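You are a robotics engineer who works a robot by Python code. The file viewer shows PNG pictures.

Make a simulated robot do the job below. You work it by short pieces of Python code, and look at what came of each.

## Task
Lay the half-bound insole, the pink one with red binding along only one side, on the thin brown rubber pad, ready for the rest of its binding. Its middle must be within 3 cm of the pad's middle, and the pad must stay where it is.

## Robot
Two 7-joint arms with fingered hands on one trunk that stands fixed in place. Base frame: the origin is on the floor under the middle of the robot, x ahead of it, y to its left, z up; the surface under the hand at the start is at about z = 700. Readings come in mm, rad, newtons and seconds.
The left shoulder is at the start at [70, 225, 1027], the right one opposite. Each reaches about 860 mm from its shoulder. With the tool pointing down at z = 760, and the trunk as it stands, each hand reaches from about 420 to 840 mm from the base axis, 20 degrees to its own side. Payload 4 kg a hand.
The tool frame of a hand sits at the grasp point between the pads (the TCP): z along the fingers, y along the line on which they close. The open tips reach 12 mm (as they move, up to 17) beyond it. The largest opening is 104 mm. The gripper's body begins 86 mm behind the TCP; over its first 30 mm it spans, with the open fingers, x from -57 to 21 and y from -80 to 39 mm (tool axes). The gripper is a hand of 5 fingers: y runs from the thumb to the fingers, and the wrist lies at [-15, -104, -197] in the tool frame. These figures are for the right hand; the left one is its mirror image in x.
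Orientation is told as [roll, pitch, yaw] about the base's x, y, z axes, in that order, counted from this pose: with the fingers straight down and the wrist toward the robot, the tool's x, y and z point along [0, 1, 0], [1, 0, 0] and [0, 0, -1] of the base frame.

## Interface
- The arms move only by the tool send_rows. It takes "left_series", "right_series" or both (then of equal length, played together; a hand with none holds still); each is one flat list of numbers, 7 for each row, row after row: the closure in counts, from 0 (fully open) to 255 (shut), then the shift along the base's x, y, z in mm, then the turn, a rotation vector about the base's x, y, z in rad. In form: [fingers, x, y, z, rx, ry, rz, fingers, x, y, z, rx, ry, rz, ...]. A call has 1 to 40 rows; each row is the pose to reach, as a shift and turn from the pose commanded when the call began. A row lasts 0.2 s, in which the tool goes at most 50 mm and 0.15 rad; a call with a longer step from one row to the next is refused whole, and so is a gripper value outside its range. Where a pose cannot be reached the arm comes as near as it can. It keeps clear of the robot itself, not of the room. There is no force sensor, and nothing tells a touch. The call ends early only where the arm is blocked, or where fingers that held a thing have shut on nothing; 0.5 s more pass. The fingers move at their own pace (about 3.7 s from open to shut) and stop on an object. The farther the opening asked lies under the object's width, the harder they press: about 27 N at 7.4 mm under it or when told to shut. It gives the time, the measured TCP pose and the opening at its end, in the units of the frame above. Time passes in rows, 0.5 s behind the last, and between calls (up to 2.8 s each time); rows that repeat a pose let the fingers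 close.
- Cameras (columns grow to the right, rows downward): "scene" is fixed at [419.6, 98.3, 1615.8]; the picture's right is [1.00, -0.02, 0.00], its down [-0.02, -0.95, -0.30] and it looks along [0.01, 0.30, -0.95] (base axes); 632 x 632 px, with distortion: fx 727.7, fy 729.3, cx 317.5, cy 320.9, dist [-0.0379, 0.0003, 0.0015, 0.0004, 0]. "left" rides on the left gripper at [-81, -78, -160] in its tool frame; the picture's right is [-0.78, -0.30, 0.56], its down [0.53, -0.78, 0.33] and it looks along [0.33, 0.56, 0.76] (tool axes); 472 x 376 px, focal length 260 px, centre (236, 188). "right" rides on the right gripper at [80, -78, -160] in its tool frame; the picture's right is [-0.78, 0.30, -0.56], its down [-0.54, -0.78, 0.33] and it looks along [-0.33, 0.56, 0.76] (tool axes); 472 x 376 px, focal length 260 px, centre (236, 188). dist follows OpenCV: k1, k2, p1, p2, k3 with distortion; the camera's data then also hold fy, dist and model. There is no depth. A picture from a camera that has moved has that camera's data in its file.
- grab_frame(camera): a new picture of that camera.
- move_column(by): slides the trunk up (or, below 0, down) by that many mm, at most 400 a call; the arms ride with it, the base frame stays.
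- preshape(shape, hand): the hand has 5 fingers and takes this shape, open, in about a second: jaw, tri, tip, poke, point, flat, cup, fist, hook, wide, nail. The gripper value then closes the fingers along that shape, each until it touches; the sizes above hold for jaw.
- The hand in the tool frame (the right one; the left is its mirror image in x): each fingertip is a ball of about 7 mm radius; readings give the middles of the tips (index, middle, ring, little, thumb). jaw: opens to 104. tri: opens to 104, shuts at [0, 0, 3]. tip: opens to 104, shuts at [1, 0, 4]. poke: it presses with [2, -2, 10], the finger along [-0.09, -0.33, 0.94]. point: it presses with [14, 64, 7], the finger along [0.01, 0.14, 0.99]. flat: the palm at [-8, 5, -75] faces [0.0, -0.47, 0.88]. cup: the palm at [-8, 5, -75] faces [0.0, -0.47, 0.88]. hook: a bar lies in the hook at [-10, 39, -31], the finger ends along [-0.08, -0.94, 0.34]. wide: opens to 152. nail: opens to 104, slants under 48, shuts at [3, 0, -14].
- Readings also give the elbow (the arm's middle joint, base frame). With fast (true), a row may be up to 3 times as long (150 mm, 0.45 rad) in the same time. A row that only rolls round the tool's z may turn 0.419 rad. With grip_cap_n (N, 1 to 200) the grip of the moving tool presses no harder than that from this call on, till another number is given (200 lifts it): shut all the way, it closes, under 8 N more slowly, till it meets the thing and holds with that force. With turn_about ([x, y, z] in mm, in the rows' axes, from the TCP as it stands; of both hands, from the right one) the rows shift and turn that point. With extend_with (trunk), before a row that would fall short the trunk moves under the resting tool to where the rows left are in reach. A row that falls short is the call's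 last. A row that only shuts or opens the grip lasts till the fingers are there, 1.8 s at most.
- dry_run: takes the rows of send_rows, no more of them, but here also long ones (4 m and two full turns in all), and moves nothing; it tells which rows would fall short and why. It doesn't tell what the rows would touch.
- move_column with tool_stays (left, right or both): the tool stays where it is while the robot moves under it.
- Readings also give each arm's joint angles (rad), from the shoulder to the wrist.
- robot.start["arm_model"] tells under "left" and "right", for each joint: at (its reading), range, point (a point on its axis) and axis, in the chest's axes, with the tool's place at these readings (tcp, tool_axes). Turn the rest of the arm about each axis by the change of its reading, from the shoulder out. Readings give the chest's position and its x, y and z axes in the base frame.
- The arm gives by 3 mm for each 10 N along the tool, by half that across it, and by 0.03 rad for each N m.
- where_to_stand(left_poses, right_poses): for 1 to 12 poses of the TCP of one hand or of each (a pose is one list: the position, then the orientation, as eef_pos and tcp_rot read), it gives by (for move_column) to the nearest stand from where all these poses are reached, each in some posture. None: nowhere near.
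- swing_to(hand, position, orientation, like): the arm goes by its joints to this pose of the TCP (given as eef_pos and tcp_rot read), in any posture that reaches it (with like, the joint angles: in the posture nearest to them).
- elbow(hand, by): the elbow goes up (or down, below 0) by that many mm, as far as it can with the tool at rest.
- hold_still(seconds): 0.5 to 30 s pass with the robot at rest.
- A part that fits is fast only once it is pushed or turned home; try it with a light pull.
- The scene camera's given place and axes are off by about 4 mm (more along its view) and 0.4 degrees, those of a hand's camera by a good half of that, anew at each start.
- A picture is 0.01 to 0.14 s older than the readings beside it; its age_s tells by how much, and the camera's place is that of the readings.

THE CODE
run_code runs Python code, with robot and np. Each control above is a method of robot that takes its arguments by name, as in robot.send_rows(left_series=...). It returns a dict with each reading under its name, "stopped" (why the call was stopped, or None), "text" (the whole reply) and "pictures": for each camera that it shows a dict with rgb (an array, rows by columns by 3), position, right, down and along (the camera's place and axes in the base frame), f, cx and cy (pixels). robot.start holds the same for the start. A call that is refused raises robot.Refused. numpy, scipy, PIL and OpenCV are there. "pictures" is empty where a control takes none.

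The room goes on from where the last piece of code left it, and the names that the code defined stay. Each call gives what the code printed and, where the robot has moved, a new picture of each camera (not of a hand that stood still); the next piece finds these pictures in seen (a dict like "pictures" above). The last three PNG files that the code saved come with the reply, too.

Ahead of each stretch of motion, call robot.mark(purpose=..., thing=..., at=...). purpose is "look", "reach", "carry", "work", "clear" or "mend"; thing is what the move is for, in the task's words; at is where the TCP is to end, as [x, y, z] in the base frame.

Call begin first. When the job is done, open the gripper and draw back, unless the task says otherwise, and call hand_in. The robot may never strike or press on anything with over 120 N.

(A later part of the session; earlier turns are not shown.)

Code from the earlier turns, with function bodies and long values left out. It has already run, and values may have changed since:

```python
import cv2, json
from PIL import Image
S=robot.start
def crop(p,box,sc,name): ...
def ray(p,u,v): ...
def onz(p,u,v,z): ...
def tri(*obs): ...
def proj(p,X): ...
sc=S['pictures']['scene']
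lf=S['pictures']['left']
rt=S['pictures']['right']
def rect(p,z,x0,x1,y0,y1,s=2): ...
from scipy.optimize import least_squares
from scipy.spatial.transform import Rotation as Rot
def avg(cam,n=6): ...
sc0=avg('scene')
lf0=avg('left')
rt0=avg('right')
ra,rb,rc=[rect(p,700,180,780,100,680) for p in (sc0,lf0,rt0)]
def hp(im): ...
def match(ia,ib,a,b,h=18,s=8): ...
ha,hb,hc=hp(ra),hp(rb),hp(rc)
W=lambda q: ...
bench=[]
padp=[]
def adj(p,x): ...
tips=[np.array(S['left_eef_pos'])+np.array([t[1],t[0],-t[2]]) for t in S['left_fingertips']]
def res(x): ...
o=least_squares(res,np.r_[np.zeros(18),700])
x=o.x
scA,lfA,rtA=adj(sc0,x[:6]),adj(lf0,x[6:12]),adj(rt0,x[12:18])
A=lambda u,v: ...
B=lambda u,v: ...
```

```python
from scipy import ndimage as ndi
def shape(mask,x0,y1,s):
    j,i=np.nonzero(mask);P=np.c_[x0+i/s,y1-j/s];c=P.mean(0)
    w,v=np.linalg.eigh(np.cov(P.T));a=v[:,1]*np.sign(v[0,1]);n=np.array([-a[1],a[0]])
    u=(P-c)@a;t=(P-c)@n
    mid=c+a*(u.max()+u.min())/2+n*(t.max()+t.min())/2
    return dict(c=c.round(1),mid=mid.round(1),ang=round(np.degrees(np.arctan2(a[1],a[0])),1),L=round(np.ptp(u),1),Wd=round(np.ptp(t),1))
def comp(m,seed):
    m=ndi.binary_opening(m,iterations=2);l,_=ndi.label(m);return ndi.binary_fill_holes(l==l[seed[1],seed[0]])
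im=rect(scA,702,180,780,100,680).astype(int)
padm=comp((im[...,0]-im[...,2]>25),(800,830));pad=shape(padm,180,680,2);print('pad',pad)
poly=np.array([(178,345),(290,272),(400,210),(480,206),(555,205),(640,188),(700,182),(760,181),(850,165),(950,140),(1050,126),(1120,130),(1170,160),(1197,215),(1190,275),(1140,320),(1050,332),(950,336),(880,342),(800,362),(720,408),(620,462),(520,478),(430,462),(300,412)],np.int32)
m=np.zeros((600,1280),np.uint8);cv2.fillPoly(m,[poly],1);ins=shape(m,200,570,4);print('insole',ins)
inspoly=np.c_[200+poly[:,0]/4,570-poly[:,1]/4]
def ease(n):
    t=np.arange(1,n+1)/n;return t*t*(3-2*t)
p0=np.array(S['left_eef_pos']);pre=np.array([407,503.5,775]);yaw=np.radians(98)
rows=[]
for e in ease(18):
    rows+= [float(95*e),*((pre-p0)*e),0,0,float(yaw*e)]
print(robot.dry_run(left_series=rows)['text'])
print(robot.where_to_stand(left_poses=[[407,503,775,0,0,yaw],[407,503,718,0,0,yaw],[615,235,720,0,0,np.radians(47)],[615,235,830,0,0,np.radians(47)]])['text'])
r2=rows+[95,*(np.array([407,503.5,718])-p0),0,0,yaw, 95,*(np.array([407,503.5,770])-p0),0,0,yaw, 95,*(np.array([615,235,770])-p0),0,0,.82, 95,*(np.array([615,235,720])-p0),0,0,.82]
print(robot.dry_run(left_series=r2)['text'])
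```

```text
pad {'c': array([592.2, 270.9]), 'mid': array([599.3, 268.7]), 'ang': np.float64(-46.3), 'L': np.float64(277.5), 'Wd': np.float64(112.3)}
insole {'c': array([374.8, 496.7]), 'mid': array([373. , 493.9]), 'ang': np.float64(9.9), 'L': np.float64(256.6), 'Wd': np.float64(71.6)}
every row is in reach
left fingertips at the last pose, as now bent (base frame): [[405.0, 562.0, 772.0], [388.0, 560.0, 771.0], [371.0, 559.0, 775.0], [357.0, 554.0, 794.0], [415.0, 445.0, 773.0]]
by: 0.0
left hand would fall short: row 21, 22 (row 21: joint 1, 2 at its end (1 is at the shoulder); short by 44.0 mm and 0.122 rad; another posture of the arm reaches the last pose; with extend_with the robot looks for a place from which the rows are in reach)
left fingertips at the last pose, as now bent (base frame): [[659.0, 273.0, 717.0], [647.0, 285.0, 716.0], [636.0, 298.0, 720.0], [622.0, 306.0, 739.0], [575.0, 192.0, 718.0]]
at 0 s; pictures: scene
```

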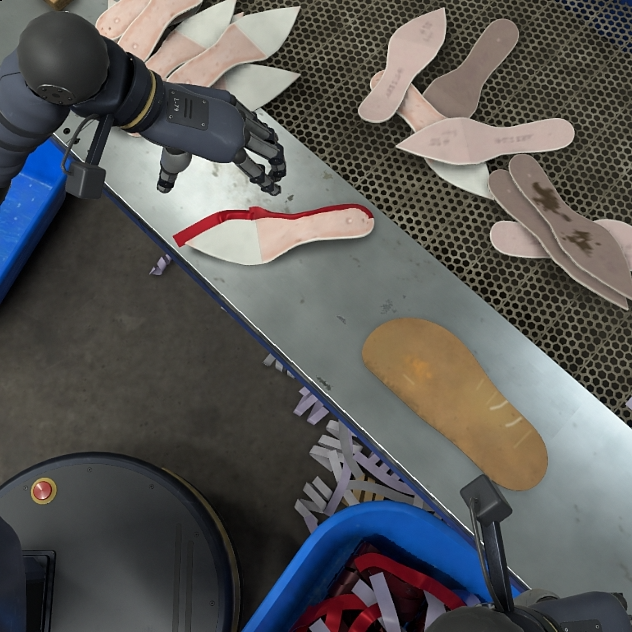

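```python
M=S['arm_model']['left'];rng_=np.array(M['range']);chest=np.array([0,0.4,1026.6])
def fk(q,dz=0):
    R=np.eye(3);t=np.zeros(3);pts=[]
    for i in range(7):
        p=np.array(M['point'][i]);a=np.array(M['axis'][i]);a=a/np.linalg.norm(a)
        pts.append(R@p+t+chest+[0,0,dz])
        Ri=Rot.from_rotvec(a*(q[i]-M['at'][i])).as_matrix()
        t=t+R@(p-Ri@p);R=R@Ri
    return R@np.array(M['tcp'])+t+chest+[0,0,dz],R@np.array(M['tool_axes']).T,pts
R0=np.array([[0,1,0],[1,0,0],[0,0,-1.]]).T
def Rt(rpy):return Rot.from_euler('xyz',rpy).as_matrix()@R0
def ik(P,R,q0,w=0.02):
    def f(q):
        p,r,_=fk(q);return np.r_[(p-P),300*Rot.from_matrix(r@R.T).as_rotvec(),w*(q-q0)]
    o=least_squares(f,np.clip(q0,rng_[:,0]+.031,rng_[:,1]-.031),bounds=(rng_[:,0]+.03,rng_[:,1]-.03),max_nfev=60)
    return o.x,np.linalg.norm(o.fun[:6])
rs=np.random.RandomState(0)
for nm,P,y in [('grasp',[407,503,718],98),('place',[620,250,720],43),('grasp-',[407,503,718],-82),('place-',[620,250,720],-137)]:
    print(nm);out=[]
    for k in range(24):
        q,e=ik(np.array(P),Rt([0,0,np.radians(y)]),rs.uniform(rng_[:,0],rng_[:,1]) if k else np.array(M['at']))
        if e<1:out.append((q[5]>0,round(fk(q)[2][3][2]),k,q.round(2).tolist(),fk(q)[2][3].round().tolist()))
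    for o_ in sorted(out):print('  ',o_[2:])
```

```text
grasp
   (0, [0.31, 0.18, 0.43, 1.94, -0.64, -1.98, 0.89], [186.0, 292.0, 724.0])
   (19, [0.39, 0.03, 0.55, 1.94, -0.8, -1.86, 0.75], [211.0, 246.0, 728.0])
   (6, [0.39, 0.03, 0.55, 1.94, -0.81, -1.86, 0.74], [211.0, 244.0, 729.0])
   (9, [0.42, -0.02, 0.59, 1.94, -0.85, -1.82, 0.71], [219.0, 231.0, 732.0])
   (8, [0.63, -0.26, 0.86, 1.94, -1.08, -1.54, 0.51], [272.0, 156.0, 774.0])
   (7, [0.64, -0.26, 0.87, 1.94, -1.09, -1.53, 0.51], [273.0, 155.0, 775.0])
   (1, [0.66, -0.28, 0.9, 1.94, -1.11, -1.5, 0.5], [278.0, 149.0, 781.0])
   (12, [0.29, 1.19, -0.41, 1.94, 0.64, -1.98, 2.08], [125.0, 529.0, 908.0])
   (18, [0.54, 1.31, -0.75, 1.94, 0.78, -1.88, 2.2], [133.0, 541.0, 950.0])
   (23, [-0.98, 1.91, 0.49, 1.94, 1.11, -1.5, 2.47], [180.0, 533.0, 1078.0])
   (2, [-0.96, 1.93, 0.44, 1.94, 1.12, -1.48, 2.48], [183.0, 531.0, 1084.0])
   (22, [2.06, -0.05, 2.52, 1.94, 2.59, -0.15, 1.99], [369.0, 221.0, 1168.0])
   (16, [2.07, -0.04, 2.53, 1.94, 2.54, -0.16, 2.04], [368.0, 223.0, 1169.0])
   (3, [2.07, -0.03, 2.54, 1.94, 2.47, -0.16, 2.1], [367.0, 226.0, 1171.0])
   (4, [2.07, -0.03, 2.54, 1.94, 2.47, -0.16, 2.1], [367.0, 226.0, 1171.0])
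   (17, [2.07, -0.03, 2.54, 1.94, 2.47, -0.16, 2.1], [367.0, 226.0, 1171.0])
   (20, [0.53, -0.15, 0.73, 1.94, 2.16, 1.67, -2.55], [248.0, 188.0, 750.0])
   (21, [0.59, -0.22, 0.81, 1.94, 2.1, 1.59, -2.6], [262.0, 168.0, 764.0])
   (13, [0.73, -0.32, 0.97, 1.94, 1.99, 1.43, -2.68], [290.0, 136.0, 796.0])
   (10, [0.44, 1.28, -0.62, 1.94, -2.4, 1.91, -0.98], [130.0, 538.0, 937.0])
   (14, [0.47, 1.29, -0.66, 1.94, -2.39, 1.9, -0.97], [131.0, 539.0, 942.0])
   (5, [0.97, 1.37, -1.26, 1.94, -2.26, 1.79, -0.86], [142.0, 545.0, 985.0])
   (15, [1.69, -0.37, 2.07, 1.94, 1.42, 0.47, -2.83], [383.0, 122.0, 1056.0])
   (11, [1.96, -0.17, 2.39, 1.94, 0.65, 0.16, -2.26], [378.0, 183.0, 1138.0])
place
   (23, [0.58, -0.2, 0.1, 1.59, -0.62, -1.59, 0.52], [263.0, 163.0, 766.0])
   (2, [0.6, -0.31, 0.23, 1.59, -0.74, -1.51, 0.42], [263.0, 127.0, 777.0])
   (22, [0.61, -0.37, 0.3, 1.59, -0.79, -1.47, 0.38], [264.0, 111.0, 785.0])
   (1, [0.74, 0.42, -0.62, 1.59, 0.12, -1.77, 1.18], [288.0, 349.0, 812.0])
   (0, [0.79, 0.48, -0.73, 1.59, 0.21, -1.76, 1.26], [293.0, 366.0, 828.0])
   (9, [0.8, 0.48, -0.73, 1.59, 0.21, -1.76, 1.26], [294.0, 366.0, 829.0])
   (12, [1.03, 0.63, -1.11, 1.59, 0.49, -1.67, 1.51], [312.0, 406.0, 891.0])
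   (13, [1.07, 0.65, -1.18, 1.59, 0.53, -1.65, 1.55], [314.0, 409.0, 902.0])
   (7, [1.25, 0.69, -1.45, 1.59, 0.68, -1.56, 1.68], [325.0, 419.0, 945.0])
   (15, [1.63, 0.64, -2.0, 1.59, 0.95, -1.32, 1.9], [346.0, 407.0, 1036.0])
   (5, [0.59, 0.09, -0.21, 1.59, 2.83, 1.73, -2.35], [270.0, 252.0, 765.0])
   (16, [0.59, 0.09, -0.21, 1.59, 2.83, 1.73, -2.35], [270.0, 252.0, 765.0])
   (8, [0.91, 0.57, -0.93, 1.59, -2.77, 1.71, -1.74], [303.0, 391.0, 861.0])
   (19, [1.15, 0.67, -1.3, 1.59, -2.54, 1.61, -1.53], [319.0, 415.0, 921.0])
   (6, [1.47, 0.68, -1.75, 1.59, -2.31, 1.44, -1.34], [337.0, 417.0, 995.0])
   (11, [1.86, 0.5, -2.37, 1.59, -2.0, 1.11, -1.11], [358.0, 372.0, 1097.0])
   (21, [1.95, 0.41, -2.54, 1.59, -1.91, 0.99, -1.06], [362.0, 346.0, 1124.0])
grasp-
   (3, [0.2, 0.95, 0.25, 1.36, 1.53, -1.89, -1.56], [125.0, 497.0, 847.0])
   (17, [0.26, 1.38, -0.38, 1.36, 2.06, -1.45, -1.65], [106.0, 547.0, 963.0])
   (0, [0.28, 1.38, -0.4, 1.36, 2.07, -1.45, -1.66], [107.0, 548.0, 965.0])
   (20, [0.61, 1.45, -0.84, 1.36, 2.18, -1.37, -1.71], [111.0, 551.0, 990.0])
   (10, [1.92, 1.45, -2.33, 1.36, 2.39, -1.25, -1.81], [125.0, 551.0, 1032.0])
   (23, [2.08, 0.6, 2.54, 1.36, -2.35, -1.27, -2.77], [310.0, 420.0, 1143.0])
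   (13, [-0.88, 2.28, -0.34, 1.36, -2.83, -1.11, -2.48], [244.0, 480.0, 1146.0])
   (5, [-0.89, 2.29, -0.35, 1.36, -2.81, -1.11, -2.5], [247.0, 477.0, 1147.0])
   (11, [-0.98, 2.44, -0.49, 1.36, -2.55, -1.19, -2.66], [283.0, 446.0, 1149.0])
   (8, [0.14, 1.24, -0.08, 1.36, -1.26, 1.59, 1.54], [105.0, 537.0, 922.0])
   (22, [1.46, 0.19, 1.81, 1.36, 1.72, 1.98, 0.15], [388.0, 307.0, 988.0])
   (6, [1.58, 0.23, 1.94, 1.36, 1.56, 1.85, 0.14], [387.0, 318.0, 1023.0])
   (18, [2.03, 1.43, -2.47, 1.36, -0.72, 1.24, 1.31], [128.0, 550.0, 1038.0])
   (7, [1.75, 0.31, 2.13, 1.36, 1.34, 1.66, 0.16], [376.0, 342.0, 1071.0])
   (2, [1.76, 0.31, 2.14, 1.36, 1.33, 1.65, 0.16], [375.0, 343.0, 1074.0])
   (1, [-0.78, 1.99, -0.04, 1.36, -0.22, 1.09, 1.01], [178.0, 527.0, 1108.0])
   (16, [-0.79, 2.05, -0.11, 1.36, -0.12, 1.08, 0.94], [190.0, 519.0, 1119.0])
place-
at 0 s; pictures: none, as the robot has not moved
```

```python
q0=np.array(M['at'])
for zpre in (775,790):
  for like in ([0.54,1.31,-0.75,1.94,0.78,-1.88,2.2],[0.97,1.37,-1.26,1.94,0.88,-1.79,2.28],[0.29, 1.19, -0.41, 1.94, 0.64, -1.98, 2.08]):
    q1,e=ik(np.array([407,503.5,zpre]),Rt([0,0,yaw]),np.array(like));print(zpre,q1.round(2),round(e,2))
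    for s in np.linspace(0,1,6):
        p,r,pts=fk(q0+(q1-q0)*s);print('   ',p.round(),Rot.from_matrix(r@R0.T).as_euler('xyz').round(2),pts[3].round())
d=robot.dry_run(left_series=rows);print({k:v for k,v in d.items() if k!='pictures'})
def dr(way):
    r=[]
    for P,y in way:r+=[95,*(np.array(P)-p0),0,0,np.radians(y)]
    return robot.dry_run(left_series=[float(v) for v in r])['text'].split('\n')[0]
tail=lambda y:[([407,503.5,775],y),([407,503.5,718],y),([407,503.5,760],y),([620,250,760],y-55),([620,250,720],y-55)]
for y in (98,92):
    print(y,dr(tail(y)))
    print(y,dr([([407,503.5,800],40)]+tail(y)))
    print(y,dr([([380,490,880],80)]+tail(y)))
    print(y,dr([([420,470,830],60)]+tail(y)))
```

```text
775 [ 0.72  1.37 -0.8   1.99  0.88 -1.97  2.16] 0.0
    [317. 467. 902.] [ 0. -0.  0.] [ 17. 506. 859.]
    [361. 431. 877.] [-0.15  0.16  0.22] [ 63. 517. 871.]
    [393. 409. 851.] [-0.14  0.31  0.51] [ 99. 526. 892.]
    [413. 412. 822.] [-0.03  0.34  0.9 ] [123. 533. 919.]
    [419. 444. 795.] [0.05 0.22 1.31] [135. 540. 948.]
    [407. 504. 775.] [0.   0.   1.71] [133. 546. 976.]
775 [ 1.06  1.41 -1.19  1.99  0.95 -1.91  2.21] 0.0
    [317. 467. 902.] [ 0. -0.  0.] [ 17. 506. 859.]
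    [371. 416. 879.] [-0.16  0.15  0.18] [ 75. 517. 872.]
    [406. 385. 855.] [-0.15  0.3   0.45] [118. 527. 899.]
    [425. 389. 827.] [-0.04  0.33  0.84] [142. 534. 934.]
    [428. 431. 798.] [0.05 0.21 1.28] [147. 542. 970.]
    [407. 504. 775.] [-0.   -0.    1.71] [136. 548. 999.]
775 [ 0.68  1.36 -0.75  1.99  0.87 -1.98  2.15] 0.0
    [317. 467. 902.] [ 0. -0.  0.] [ 17. 506. 859.]
    [360. 433. 877.] [-0.14  0.16  0.22] [ 62. 516. 871.]
    [391. 412. 850.] [-0.14  0.31  0.52] [ 97. 525. 891.]
    [411. 415. 821.] [-0.03  0.34  0.91] [121. 533. 917.]
    [417. 446. 794.] [0.05 0.22 1.32] [133. 539. 945.]
    [407. 504. 775.] [-0.    0.    1.71] [133. 545. 972.]
790 [ 0.86  1.39 -0.91  2.    0.92 -1.98  2.16] 0.0
    [317. 467. 902.] [ 0. -0.  0.] [ 17. 506. 859.]
    [364. 426. 880.] [-0.15  0.16  0.2 ] [ 68. 517. 872.]
    [396. 402. 857.] [-0.14  0.3   0.48] [107. 527. 896.]
    [416. 405. 832.] [-0.03  0.33  0.87] [131. 534. 926.]
    [421. 440. 808.] [0.05 0.21 1.3 ] [140. 541. 959.]
    [407. 504. 790.] [-0.    0.    1.71] [134. 547. 987.]
790 [ 1.09  1.41 -1.18  2.    0.96 -1.94  2.19] 0.0
    [317. 467. 902.] [ 0. -0.  0.] [ 17. 506. 859.]
    [370. 416. 881.] [-0.16  0.15  0.17] [ 76. 518. 872.]
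    [405. 386. 860.] [-0.15  0.3   0.44] [119. 527. 901.]
    [424. 390. 835.] [-0.03  0.33  0.83] [143. 535. 937.]
    [427. 432. 810.] [0.05 0.2  1.27] [148. 542. 973.]
    [407. 504. 790.] [0.   0.   1.71] [ 135.  548. 1002.]
790 [ 0.86  1.39 -0.91  2.    0.92 -1.98  2.16] 0.0
    [317. 467. 902.] [ 0. -0.  0.] [ 17. 506. 859.]
    [364. 426. 880.] [-0.15  0.16  0.2 ] [ 68. 517. 872.]
    [396. 402. 857.] [-0.14  0.3   0.48] [107. 527. 896.]
    [416. 405. 832.] [-0.03  0.33  0.87] [131. 534. 926.]
    [421. 440. 808.] [0.05 0.21 1.3 ] [140. 541. 959.]
    [407. 504. 790.] [-0.    0.    1.71] [134. 547. 987.]
{'stopped': None, 'text': 'every row is in reach\nleft fingertips at the last pose, as now bent (base frame): [[405.0, 562.0, 772.0], [388.0, 560.0, 771.0], [371.0, 559.0, 775.0], [357.0, 554.0, 794.0], [415.0, 445.0, 773.0]]', 'every row is in reach': '', 'left fingertips at the last pose, as now bent (base frame)': [[405.0, 562.0, 772.0], [388.0, 560.0, 771.0], [371.0, 559.0, 775.0], [357.0, 554.0, 794.0], [415.0, 445.0, 773.0]]}
98 every row is in reach
98 every row is in reach
98 left hand would fall short: row 5, 6 (row 5: joint 1, 2 at its end (1 is at the shoulder); short by 34.0 mm and 0.087 rad; another posture of the arm reaches the last pose; with extend_with the robot looks for a place from which the rows are in reach)
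98 left hand would fall short: row 5, 6 (row 5: joint 1, 2 at its end (1 is at the shoulder); short by 30.0 mm and 0.087 rad; another posture of the arm reaches the last pose; with extend_with the robot looks for a place from which the rows are in reach)
92 every row is in reach
92 every row is in reach
92 left hand would fall short: row 5, 6 (row 5: joint 1, 2 at its end (1 is at the shoulder); short by 18.0 mm and 0.052 rad; another posture of the arm reaches the last pose; with extend_with the robot looks for a place from which the rows are in reach)
92 left hand would fall short: row 5, 6 (row 5: joint 1, 2 at its end (1 is at the shoulder); short by 14.0 mm and 0.035 rad; another posture of the arm reaches the last pose; with extend_with the robot looks for a place from which the rows are in reach)
at 0 s; pictures: scene
```

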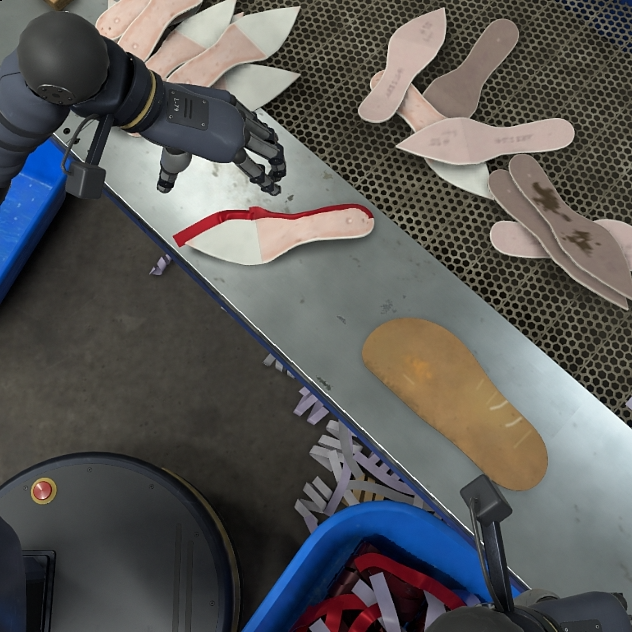

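```python
robot.mark(purpose="reach",thing="half-bound insole",at=[407,503.5,718])
r=robot.preshape(shape="tri",hand="left");print(r['left_fingertips'],r['left_opening'])
r=robot.swing_to(hand="left",position=[407,503.5,772],orientation=[0,0,float(yaw)],like=[0.98,1.40,-1.1,1.99,0.93,-1.92,2.2])
print(r['text'])
```

```text
[[-7.4, 58.4, 3.3], [10.2, 58.5, 4.2], [25.3, -8.0, -49.4], [36.6, -8.6, -55.0], [0.3, -59.3, 2.4]] 102.1
time: 5.1
left_eef_pos: [407.2, 502.3, 771.0]
left_tcp_rot: [-0.002, 0.002, 1.709]
left_opening: 102.1
left_shape: tri
left_fingertips: [[-7.4, 58.4, 3.3], [10.2, 58.5, 4.2], [25.0, -6.9, -55.0], [36.8, -7.9, -61.0], [0.3, -60.1, 1.6]]
left_joint angles: [0.979, 1.403, -1.107, 1.988, 0.929, -1.908, 2.208]
left_elbow: [134.2, 548.2, 992.4]
right_eef_pos: [617.2, 36.3, 935.6]
right_tcp_rot: [0.0, 0.0, -0.001]
right_opening: 103.6
right_shape: jaw
right_fingertips: [[5.7, 57.9, 3.3], [-11.0, 58.4, 4.1], [-28.8, 58.8, -0.3], [-42.6, 56.6, -18.7], [-0.6, -58.9, 1.8]]
right_joint angles: [1.876, 0.171, -1.67, 1.389, -1.878, 1.361, -1.874]
right_elbow: [384.1, -261.8, 1123.9]
trunk travel left (down, up): [-522.0, 418.0]
chest position: [-0.6, 0.9, 1026.3]
chest axes: [[1.0, 0.0, -0.0001], [0.0, 1.0, -0.0002], [0.0001, 0.0002, 1.0]]
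at 5 s; pictures: scene, left
```

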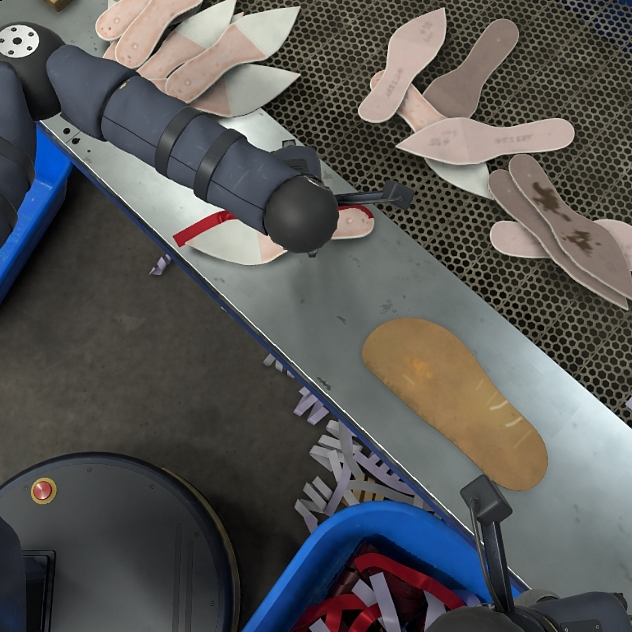

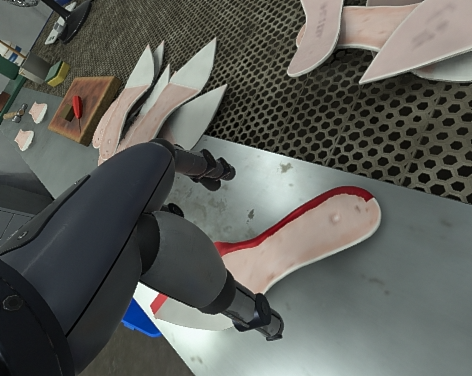

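```python
st1=r;lf1=avg('left')
crop(lf1,(200,130,400,350),5,'c.png')
rd=rect(lf1,700,180,780,100,680);hd=hp(rd)
Wi=lambda P:(int(round((P[0]-180)*2)),int(round((680-P[1])*2)))
ra2=rect(scA,700,180,780,100,680);rb2=rect(lfA,700,180,780,100,680);ha2,hb2=hp(ra2),hp(rb2)
b2=[]
for P in [(386,550),(437,584),(474,456),(437,561),(399,456),(381,532),(352,546),(292,431),(403,404)]:
    a=Wi(P);b,r1=match(ha2,hb2,a,a,h=13);c,r2=match(ha2,hd,a,a,h=13,s=12);print(P,((b-a)/2).round(1),round(r1,2),((c-a)/2).round(1),round(r2,2))
    if min(r1,r2)>.75:b2.append({'s':proj(scA,W(a))[0],'l':proj(lfA,W(b))[0],'m':proj(lf1,W(c))[0]})
def adjl(p,x):
    Rc=np.c_[p['right'],p['down'],p['along']];return adj(p,np.r_[Rc@x[:3],Rc@x[3:6]])
def cams(x):return {'s':adj(sc0,x[:6]),'l':adjl(lf0,x[6:12]),'r':adj(rt0,x[12:18]),'m':adjl(lf1,x[6:12]+x[19:25])}
def res(x):
    c=cams(x);z=x[18]
    r=[x[:3]/[5,5,8],x[3:6]/.008,x[6:9]/2,x[9:12]/.004,x[12:15]/2,x[15:18]/.004,[(z-700)/8],x[19:22]/.5,x[22:25]/.0015]
    for L,dz in((bench+b2,0),(padp,2.5)):
        for d in L:
            P=onz(c['s'],*d['s'],z+dz)
            for k in 'lrm':
                if k in d:r.append((proj(c[k],P)[0]-d[k])/.4)
    r.append((proj(c['s'],tips[0])[0]-[274.2,189.2])/2);r.append((proj(c['s'],tips[4])[0]-[164,186])/2)
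    return np.concatenate(r)
o=least_squares(res,np.r_[np.zeros(18),700,np.zeros(6)]);x=o.x
np.set_printoptions(suppress=True)
print(x.round(4),o.cost,np.sqrt(np.diag(np.linalg.inv(o.jac.T@o.jac)))[18]);C=cams(x);xcal=x
A=lambda u,v:(C['s'],150+(u+.5)/5-.5,160+(v+.5)/5-.5)
B=lambda u,v:(C['l'],210+(u+.5)/5-.5,160+(v+.5)/5-.5)
Image.fromarray(np.vstack([rect(C[k],715,330,510,460,550,5) for k in 'slm'])).save('a.png')
```

```text
(386, 550) [-0. -0.] 0.98 [0.  0.1] 0.99
(437, 584) [ 0.5 -0.1] 0.97 [ 0.3 -0.3] 0.95
(474, 456) [ 0.1 -0.1] 0.98 [0.7 0.4] 0.98
(437, 561) [ 0.2 -0.2] 0.97 [0.3 0. ] 0.98
(399, 456) [0.  0.2] 0.76 [0.9 0.7] 0.53
(381, 532) [0.3 0.6] 0.97 [-0.4  1.8] 0.92
(352, 546) [ 0.2 -0.4] 0.92 [ 0.1 -0.3] 0.91
(292, 431) [-0.   0.1] 0.89 [-0.3  0.4] 0.92
(403, 404) [ 0. -0.] 0.99 [-0.8 -3.1] 0.38
[  0.1499  -2.4796  -5.6157  -0.0104   0.0027   0.0053   0.2493  -0.3564
   0.9894   0.0023   0.0031   0.0014   1.0914   0.441    0.6049   0.0011
  -0.002   -0.0007 699.4387  -0.0714   0.0238   0.0939  -0.0005  -0.0004
  -0.0004] 17.319580710608854 1.9953114592959442
at 5 s; pictures: c.png, a.png
```

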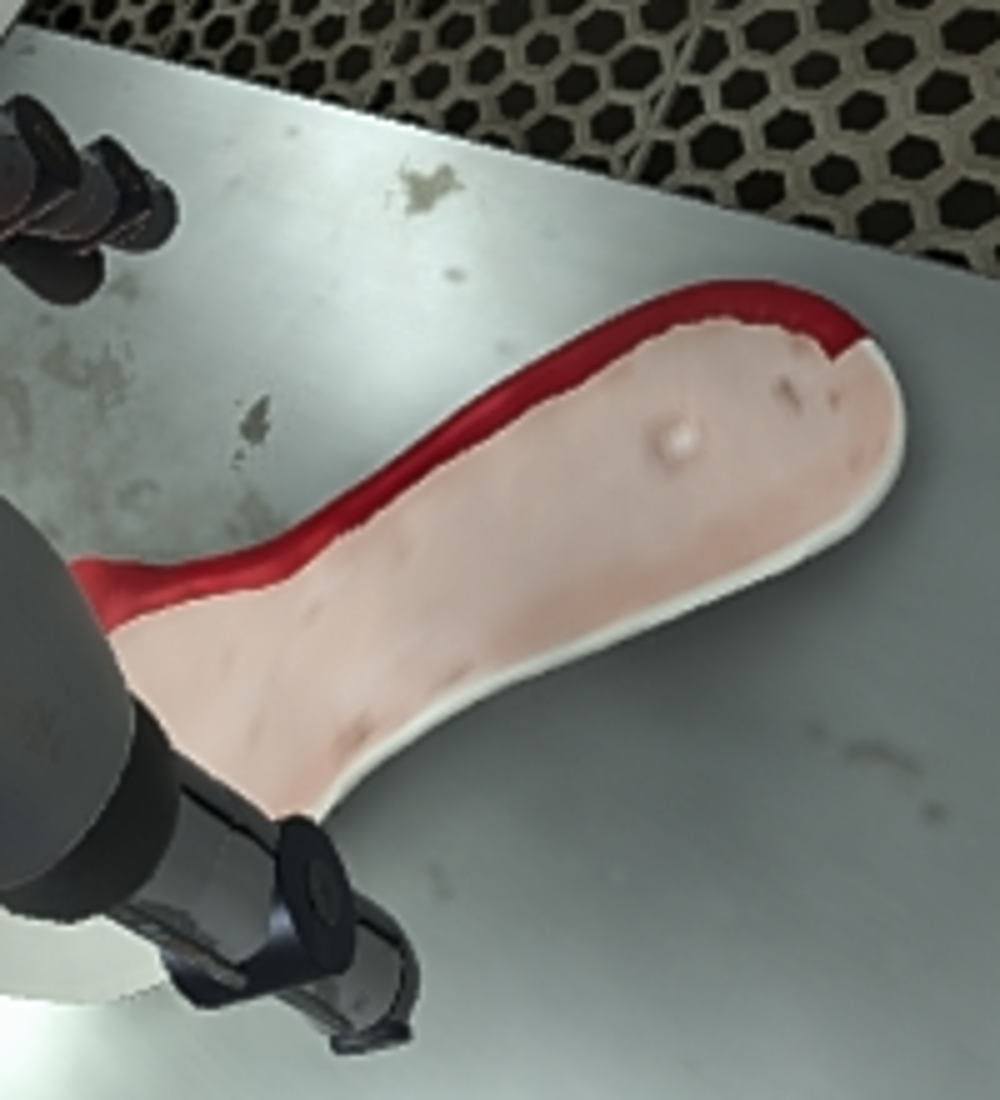

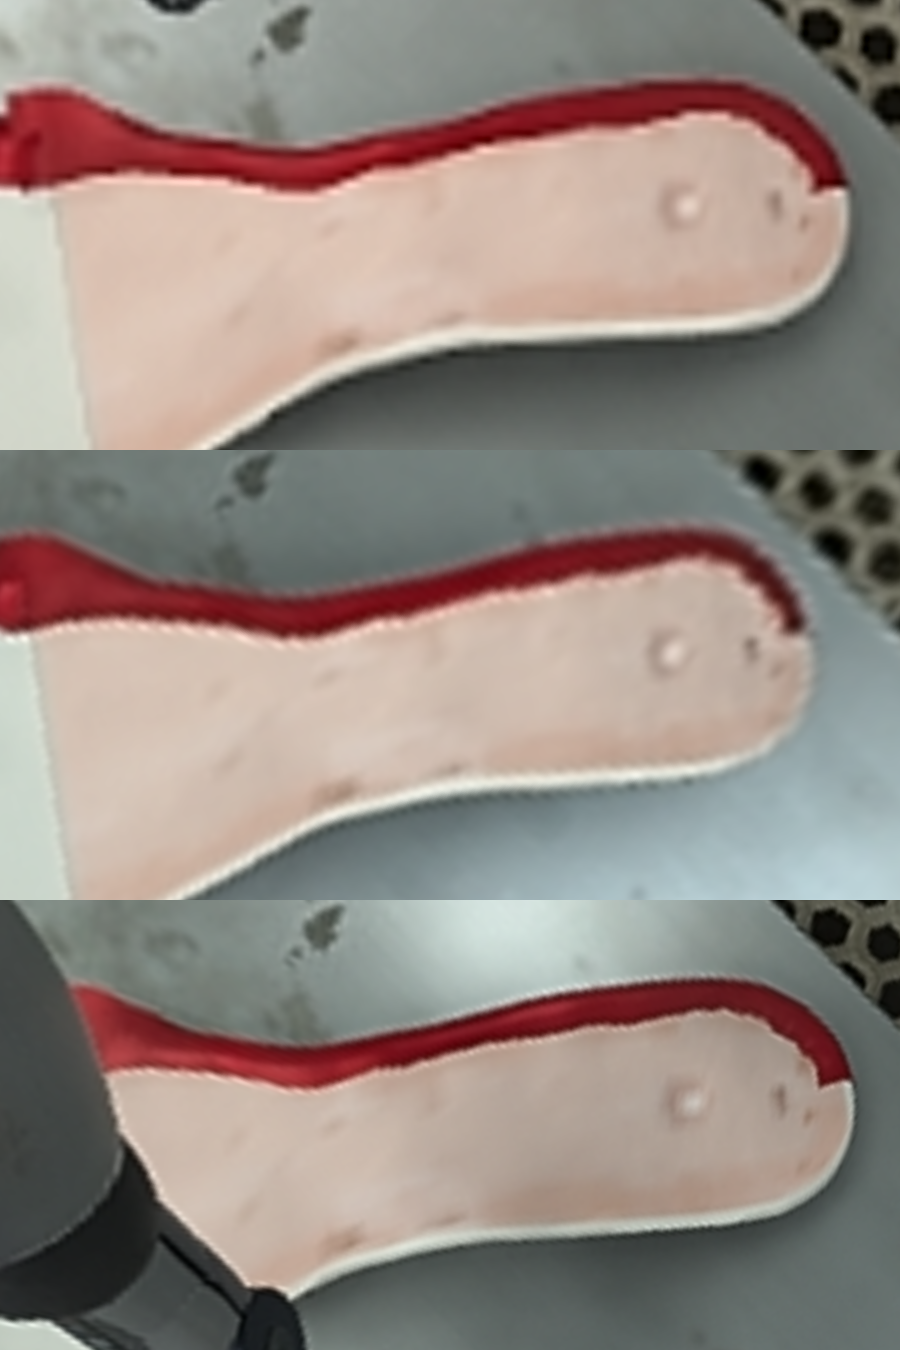

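```python
p1=np.array(st1['left_eef_pos']);G=np.array([408,501.5,720])
rows=[];n=8
for k,e in enumerate(ease(n)):
    rows+=[round(100*(k+1)/n),*((G-p1)*e),0,0,0]
rest=[]
for P,y in [([408,501.5,760],0),([620,250,760],-55),([620,250,722],-55),([600,250,830],-55)]:rest+=[100,*(np.array(P)-p1),0,0,np.radians(y)]
t=robot.dry_run(left_series=[float(v) for v in rows+rest])['text'];print(t)
if t.startswith('every'):
    r=robot.send_rows(left_series=[float(v) for v in rows]);print(r['text'])
```

```text
every row is in reach
left fingertips at the last pose, as now bent (base frame): [[648.0, 285.0, 828.0], [637.0, 298.0, 827.0], [578.0, 265.0, 886.0], [569.0, 272.0, 892.0], [556.0, 210.0, 829.0]]
time: 7.2
left_eef_pos: [407.5, 503.4, 721.4]
left_tcp_rot: [-0.002, 0.0, 1.705]
left_opening: 53.6
left_shape: tri
left_fingertips: [[-8.0, 33.7, 4.0], [9.3, 34.1, 4.0], [24.7, -6.4, -57.6], [36.0, -8.1, -62.7], [-0.7, -31.6, 2.3]]
left_joint angles: [0.888, 1.368, -1.154, 1.944, 0.864, -1.806, 2.264]
left_elbow: [143.8, 541.0, 980.2]
right_eef_pos: [617.3, 36.4, 935.5]
right_tcp_rot: [0.0, 0.0, -0.001]
right_opening: 103.6
right_shape: jaw
right_fingertips: [[5.7, 57.9, 3.3], [-11.0, 58.4, 4.1], [-28.8, 58.8, -0.3], [-42.6, 56.6, -18.7], [-0.6, -58.9, 1.8]]
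right_joint angles: [1.876, 0.171, -1.67, 1.389, -1.878, 1.361, -1.874]
right_elbow: [384.1, -261.8, 1123.9]
left joints allow a turn about the tool's z of: [1.571, -0.873]
trunk travel left (down, up): [-522.0, 418.0]
chest position: [-0.5, 0.9, 1026.3]
chest axes: [[1.0, 0.0, -0.0002], [0.0, 1.0, -0.0002], [0.0002, 0.0002, 1.0]]
at 7 s; pictures: scene, left
```

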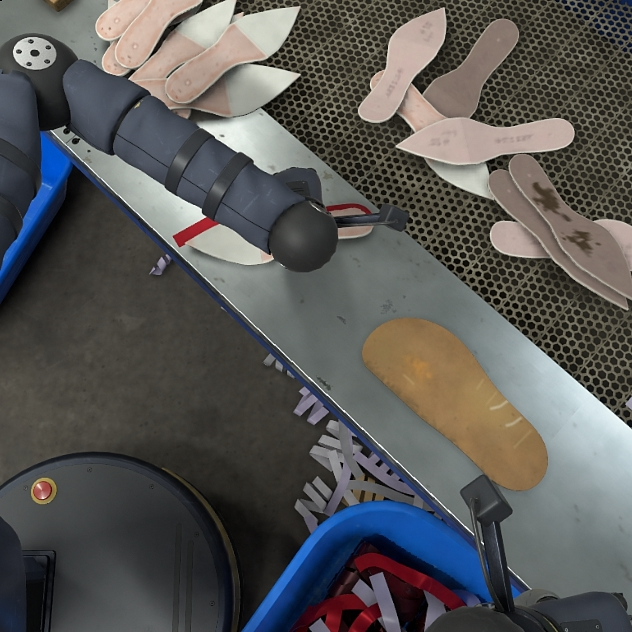

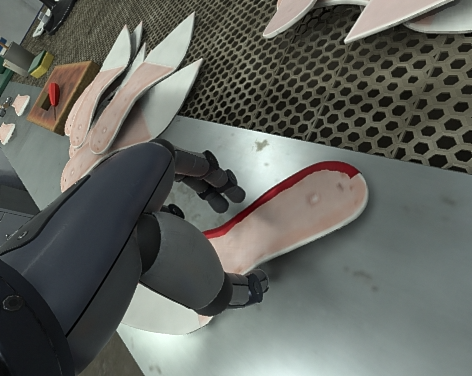

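```python
st2=r;lf2=avg('left');c2=adjl(lf2,xcal[6:12])
def tipsb(r):
    R=Rt(r['left_tcp_rot']);return np.array([np.array(r['left_eef_pos'])+R@np.array(t) for t in r['left_fingertips']])
print(tipsb(r).round(1),proj(c2,tipsb(r)).round(1))
crop(lf2,(180,140,380,330),5,'c.png')
Image.fromarray(np.vstack([rect(k,715,330,510,460,550,5) for k in (C['m'],c2)])).save('a.png')
re_=rect(c2,700,180,780,100,680);he=hp(re_);hm=hp(rect(C['m'],700,180,780,100,680));hl=hp(rect(C['l'],700,180,780,100,680))
for P in [(437,584),(474,456),(437,561)]:
    a=Wi(P);b,r1=match(hm,he,a,a,h=13);c,r2=match(hm,hl,a,a,h=13)
    print(P,((b-a)/2).round(1),round(r1,2),tri((C['m'],*proj(C['m'],W(a))[0]),(c2,*proj(c2,W(b))[0]),(C['l'],*proj(C['l'],W(c))[0])))
```

```text
[[410.9 537.9 717.4]
 [393.7 536.  717.4]
 [383.8 493.7 779. ]
 [372.8 490.5 784. ]
 [412.4 472.2 719.1]] [[235.8 196.7]
 [219.3 207.3]
 [152.8 248.6]
 [132.8 259. ]
 [254.8 279.6]]
(437, 584) [-0.9 -1. ] 1.0 (array([436.7, 583.8, 700.5]), [0.4, 0.6, 0.4])
(474, 456) [-1.  -0.8] 0.98 (array([473.5, 456.3, 700.1]), [0.6, 0.7, 0.2])
(437, 561) [-0.9 -1. ] 0.99 (array([436.6, 561.1, 700.4]), [0.5, 0.6, 0.3])
at 7 s; pictures: c.png, a.png
```

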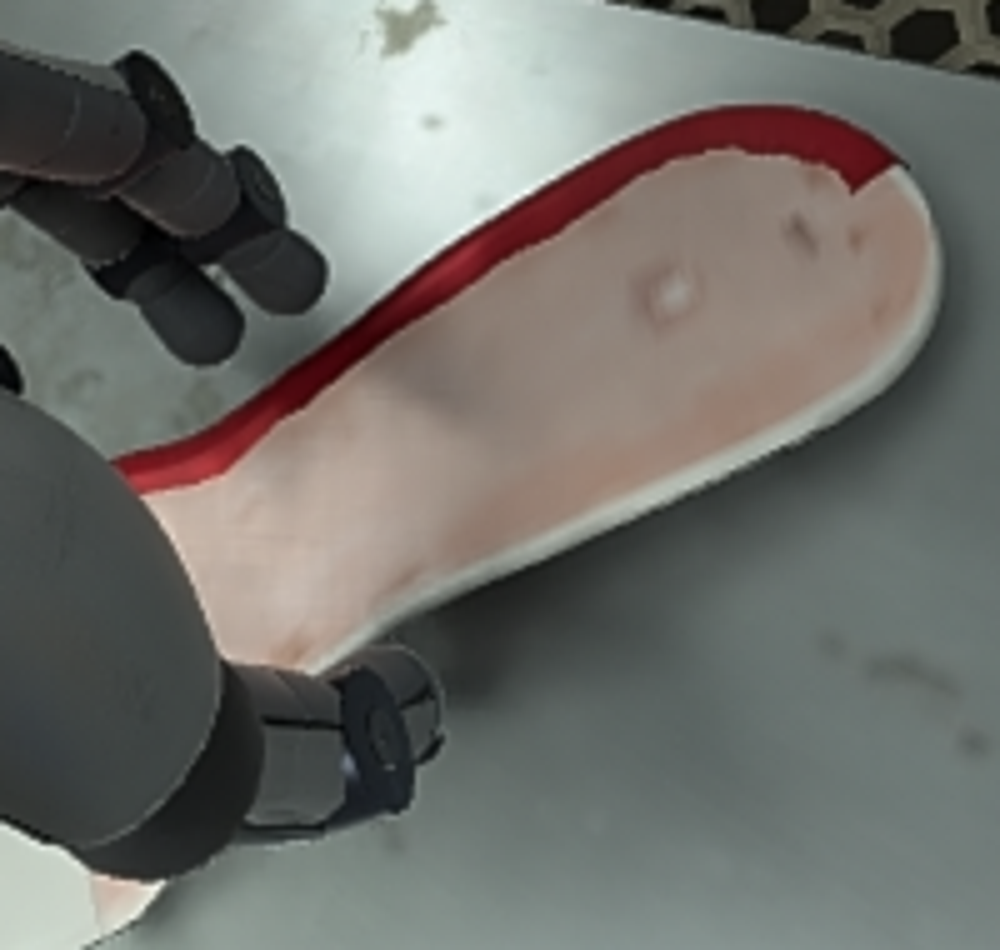

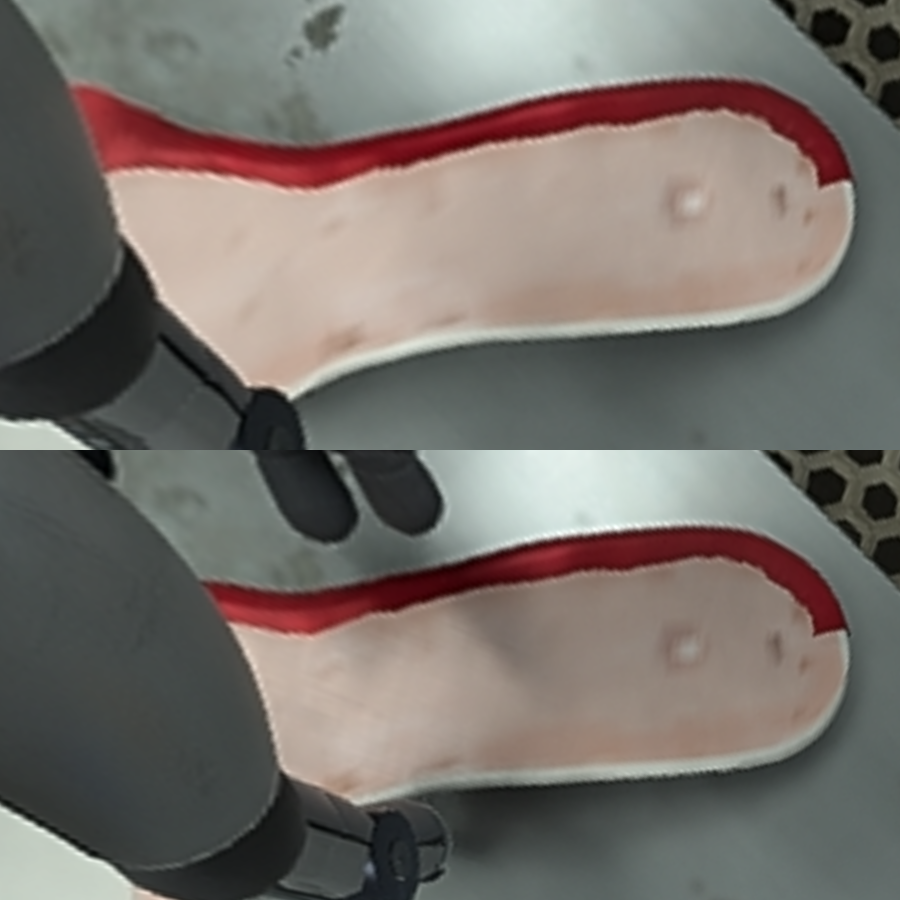

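```python
rows=[100,0.4,-2.6,-3,0,0,0, 100,0.5,-3.2,-7,0,0,0, 100,0.5,-3.2,-8.8,0,0,0, 255,0.5,-3.2,-8.8,0,0,0]
r=robot.send_rows(left_series=rows,grip_cap_n=9);print(r['text']);st3=r;print(tipsb(r).round(1))
lf3=avg('left');crop(lf3,(180,140,380,330),5,'c.png')
```

```text
time: 10.0
left_eef_pos: [407.0, 498.7, 711.5]
left_tcp_rot: [-0.001, 0.001, 1.708]
left_opening: 33.2
left_shape: tri
left_fingertips: [[-9.0, 20.0, 3.4], [9.1, 19.1, 2.2], [25.2, -6.7, -60.7], [35.5, -7.2, -65.6], [-0.5, -22.7, 2.2]]
left_joint angles: [0.874, 1.354, -1.161, 1.941, 0.853, -1.799, 2.281]
left_elbow: [141.9, 542.0, 973.0]
right_eef_pos: [617.3, 36.4, 935.5]
right_tcp_rot: [0.0, 0.0, -0.001]
right_opening: 103.6
right_shape: jaw
right_fingertips: [[5.7, 57.9, 3.3], [-11.0, 58.4, 4.1], [-28.8, 58.8, -0.3], [-42.6, 56.6, -18.7], [-0.6, -58.9, 1.8]]
right_joint angles: [1.876, 0.171, -1.67, 1.389, -1.878, 1.361, -1.874]
right_elbow: [384.1, -261.8, 1123.9]
left joints allow a turn about the tool's z of: [1.571, -0.873]
trunk travel left (down, up): [-522.0, 418.0]
chest position: [-0.5, 0.9, 1026.3]
chest axes: [[1.0, 0.0, -0.0002], [0.0, 1.0, -0.0002], [0.0002, 0.0002, 1.0]]
[[413.2 519.7 708.1]
 [395.4 516.4 709.3]
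 [382.9 488.7 772.2]
 [372.7 486.8 777.1]
 [410.6 476.3 709.3]]
at 10 s; pictures: scene, left, c.png
```

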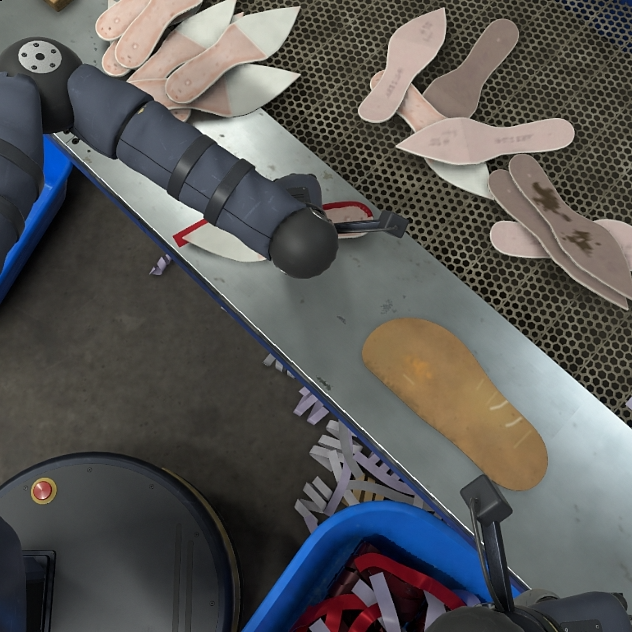

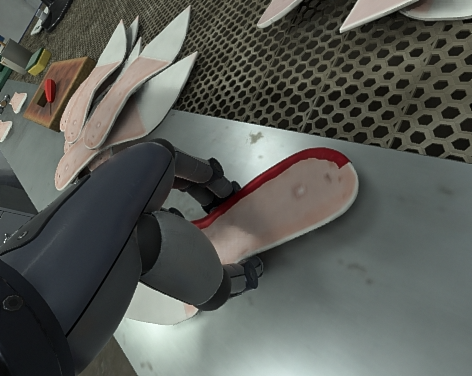

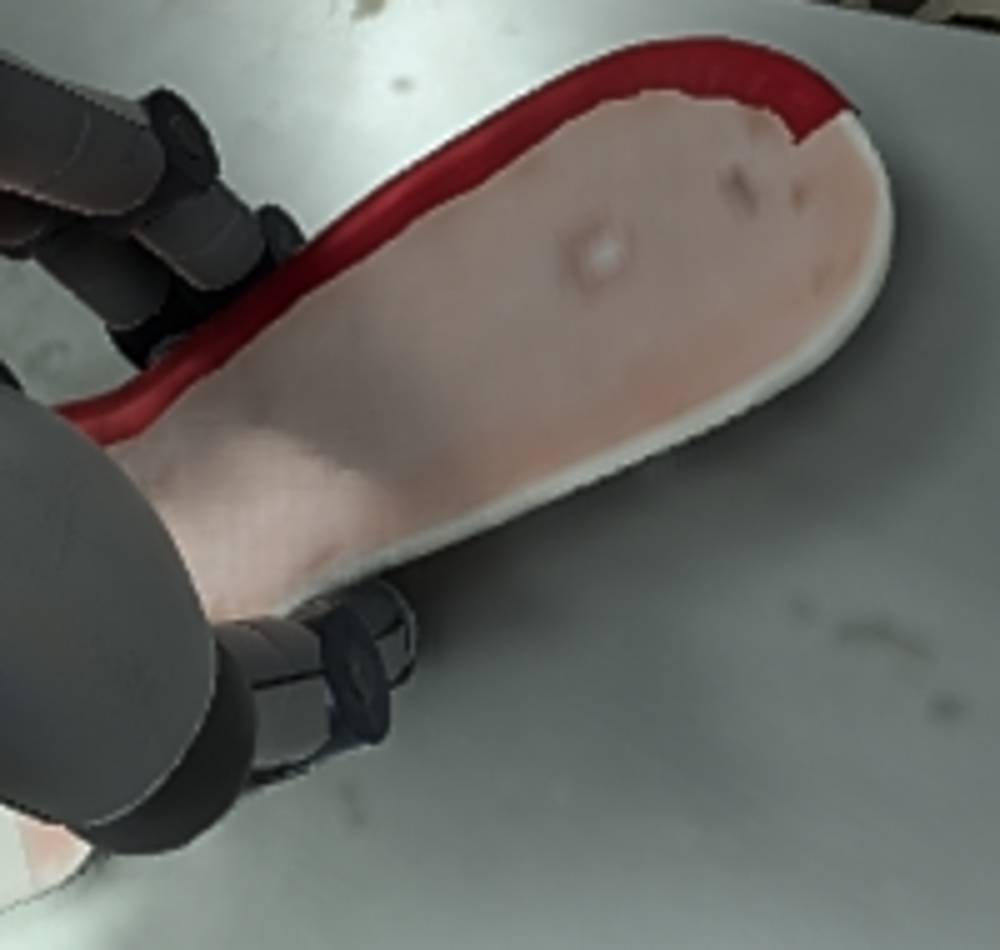

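```python
robot.mark(purpose="carry",thing="half-bound insole",at=[617,243,716])
rows=[]
for e in ease(6):rows+=[255,0,0,float(42*e),0,0,0]
r=robot.send_rows(left_series=rows);print(r['text']);st4=r;print(tipsb(r).round(1))
lf4=avg('left');sc4=avg('scene');crop(lf4,(110,130,380,350),4,'c.png');crop(sc4,(150,160,400,300),5,'a.png')
```

```text
time: 11.8
left_eef_pos: [408.3, 500.0, 753.0]
left_tcp_rot: [-0.002, 0.001, 1.708]
left_opening: 25.3
left_shape: tri
left_fingertips: [[-8.0, 13.6, 2.0], [8.9, 14.6, 1.8], [24.9, -4.7, -66.3], [37.4, -4.6, -70.7], [-0.7, -14.4, 1.0]]
left_joint angles: [0.93, 1.384, -1.103, 1.981, 0.904, -1.885, 2.232]
left_elbow: [141.2, 546.8, 987.0]
right_eef_pos: [617.3, 36.4, 935.5]
right_tcp_rot: [0.0, 0.0, -0.001]
right_opening: 103.6
right_shape: jaw
right_fingertips: [[5.7, 57.9, 3.3], [-11.0, 58.4, 4.1], [-28.8, 58.8, -0.3], [-42.6, 56.6, -18.7], [-0.6, -58.9, 1.8]]
right_joint angles: [1.876, 0.171, -1.67, 1.389, -1.878, 1.361, -1.874]
right_elbow: [384.1, -261.8, 1123.9]
left joints allow a turn about the tool's z of: [1.571, -0.873]
trunk travel left (down, up): [-522.0, 418.0]
chest position: [-0.5, 1.0, 1026.3]
chest axes: [[1.0, 0.0, -0.0002], [0.0, 1.0, -0.0002], [0.0002, 0.0002, 1.0]]
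[[414.4 514.6 751. ]
 [397.5 513.2 751.2]
 [384.1 492.  819.3]
 [371.7 490.4 823.6]
 [411.  485.8 752. ]]
at 15 s; pictures: scene, left, c.png, a.png
```

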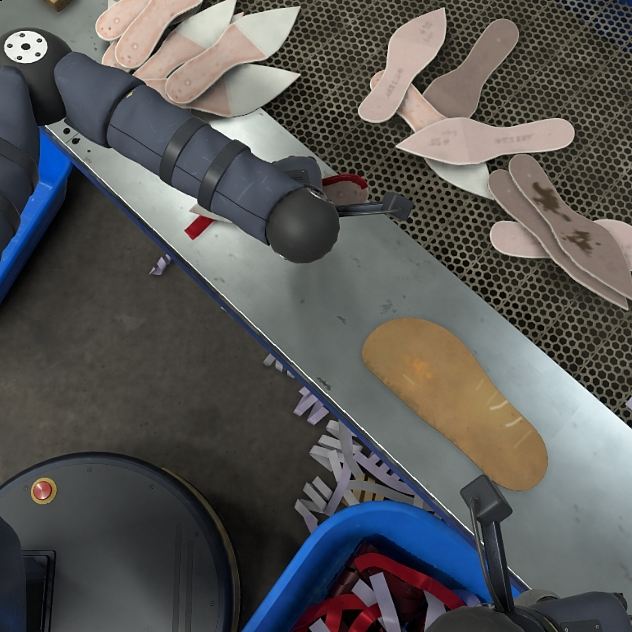

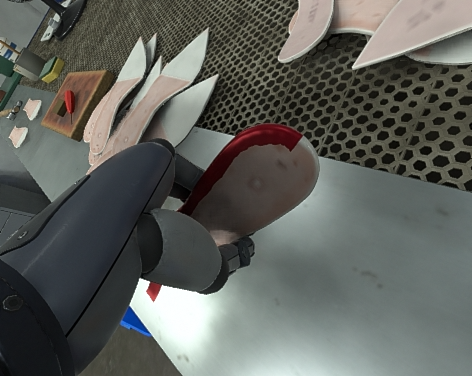

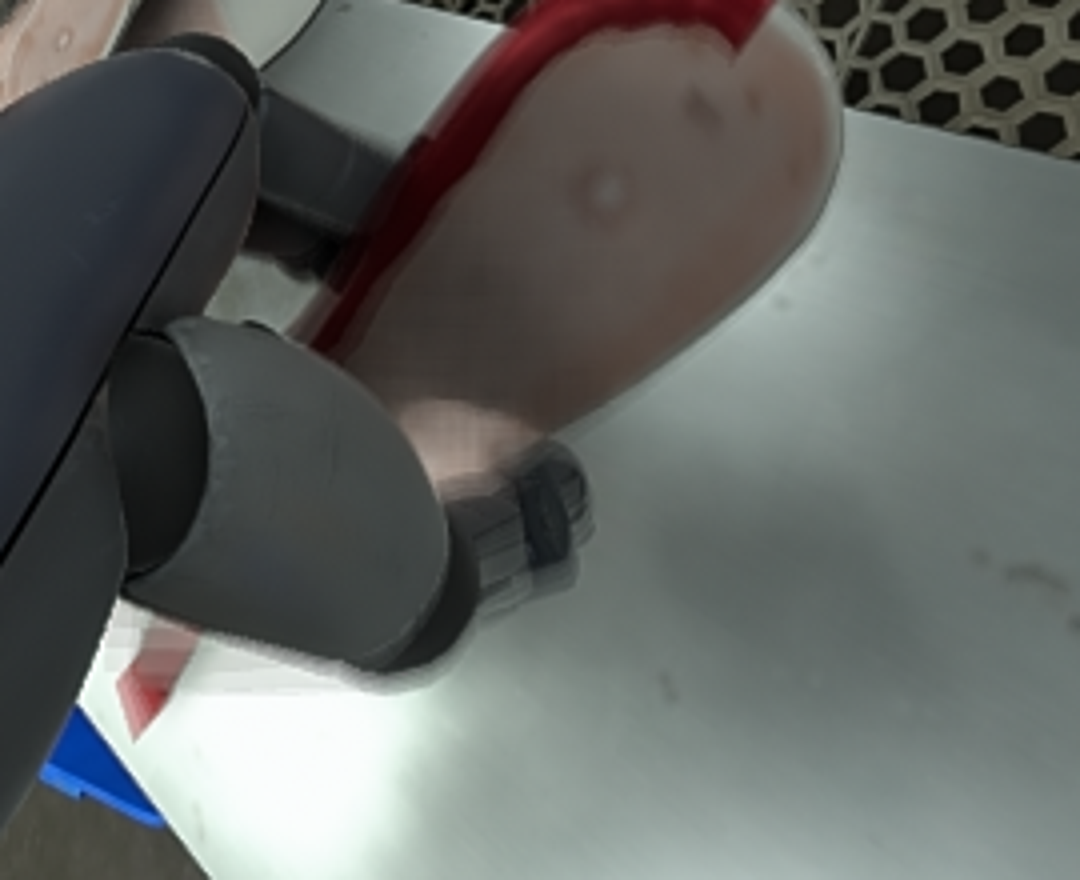

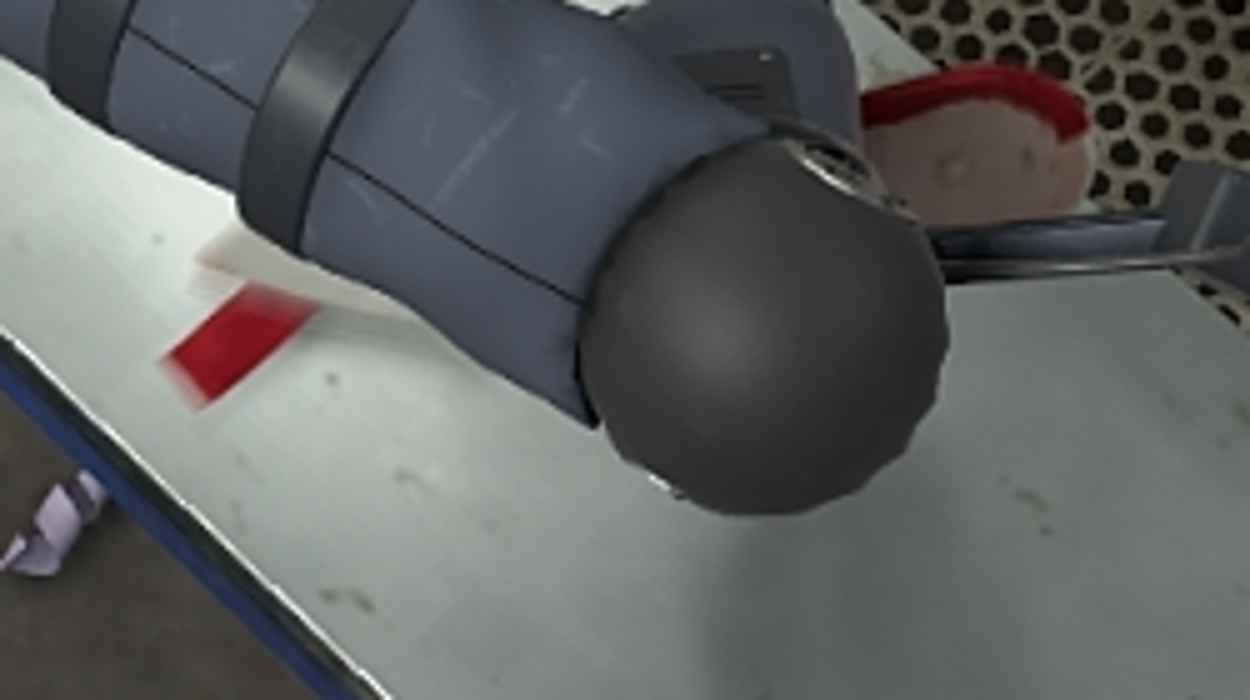

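```python
g=robot.grab_frame(camera='left');print(g['text']);lf5=g['pictures']['left']
sc5=robot.grab_frame(camera='scene')['pictures']['scene']
print(np.abs(cv2.GaussianBlur(lf5['rgb'],(0,0),1).astype(int)-cv2.GaussianBlur(seen['left']['rgb'],(0,0),1)).max())
crop(lf5,(110,100,350,320),5,'c.png');crop(sc5,(150,140,400,280),5,'a.png');crop(seen['left'],(110,100,350,320),5,'b.png')
```

```text
taken
112
at 18 s; pictures: c.png, a.png, b.png
```

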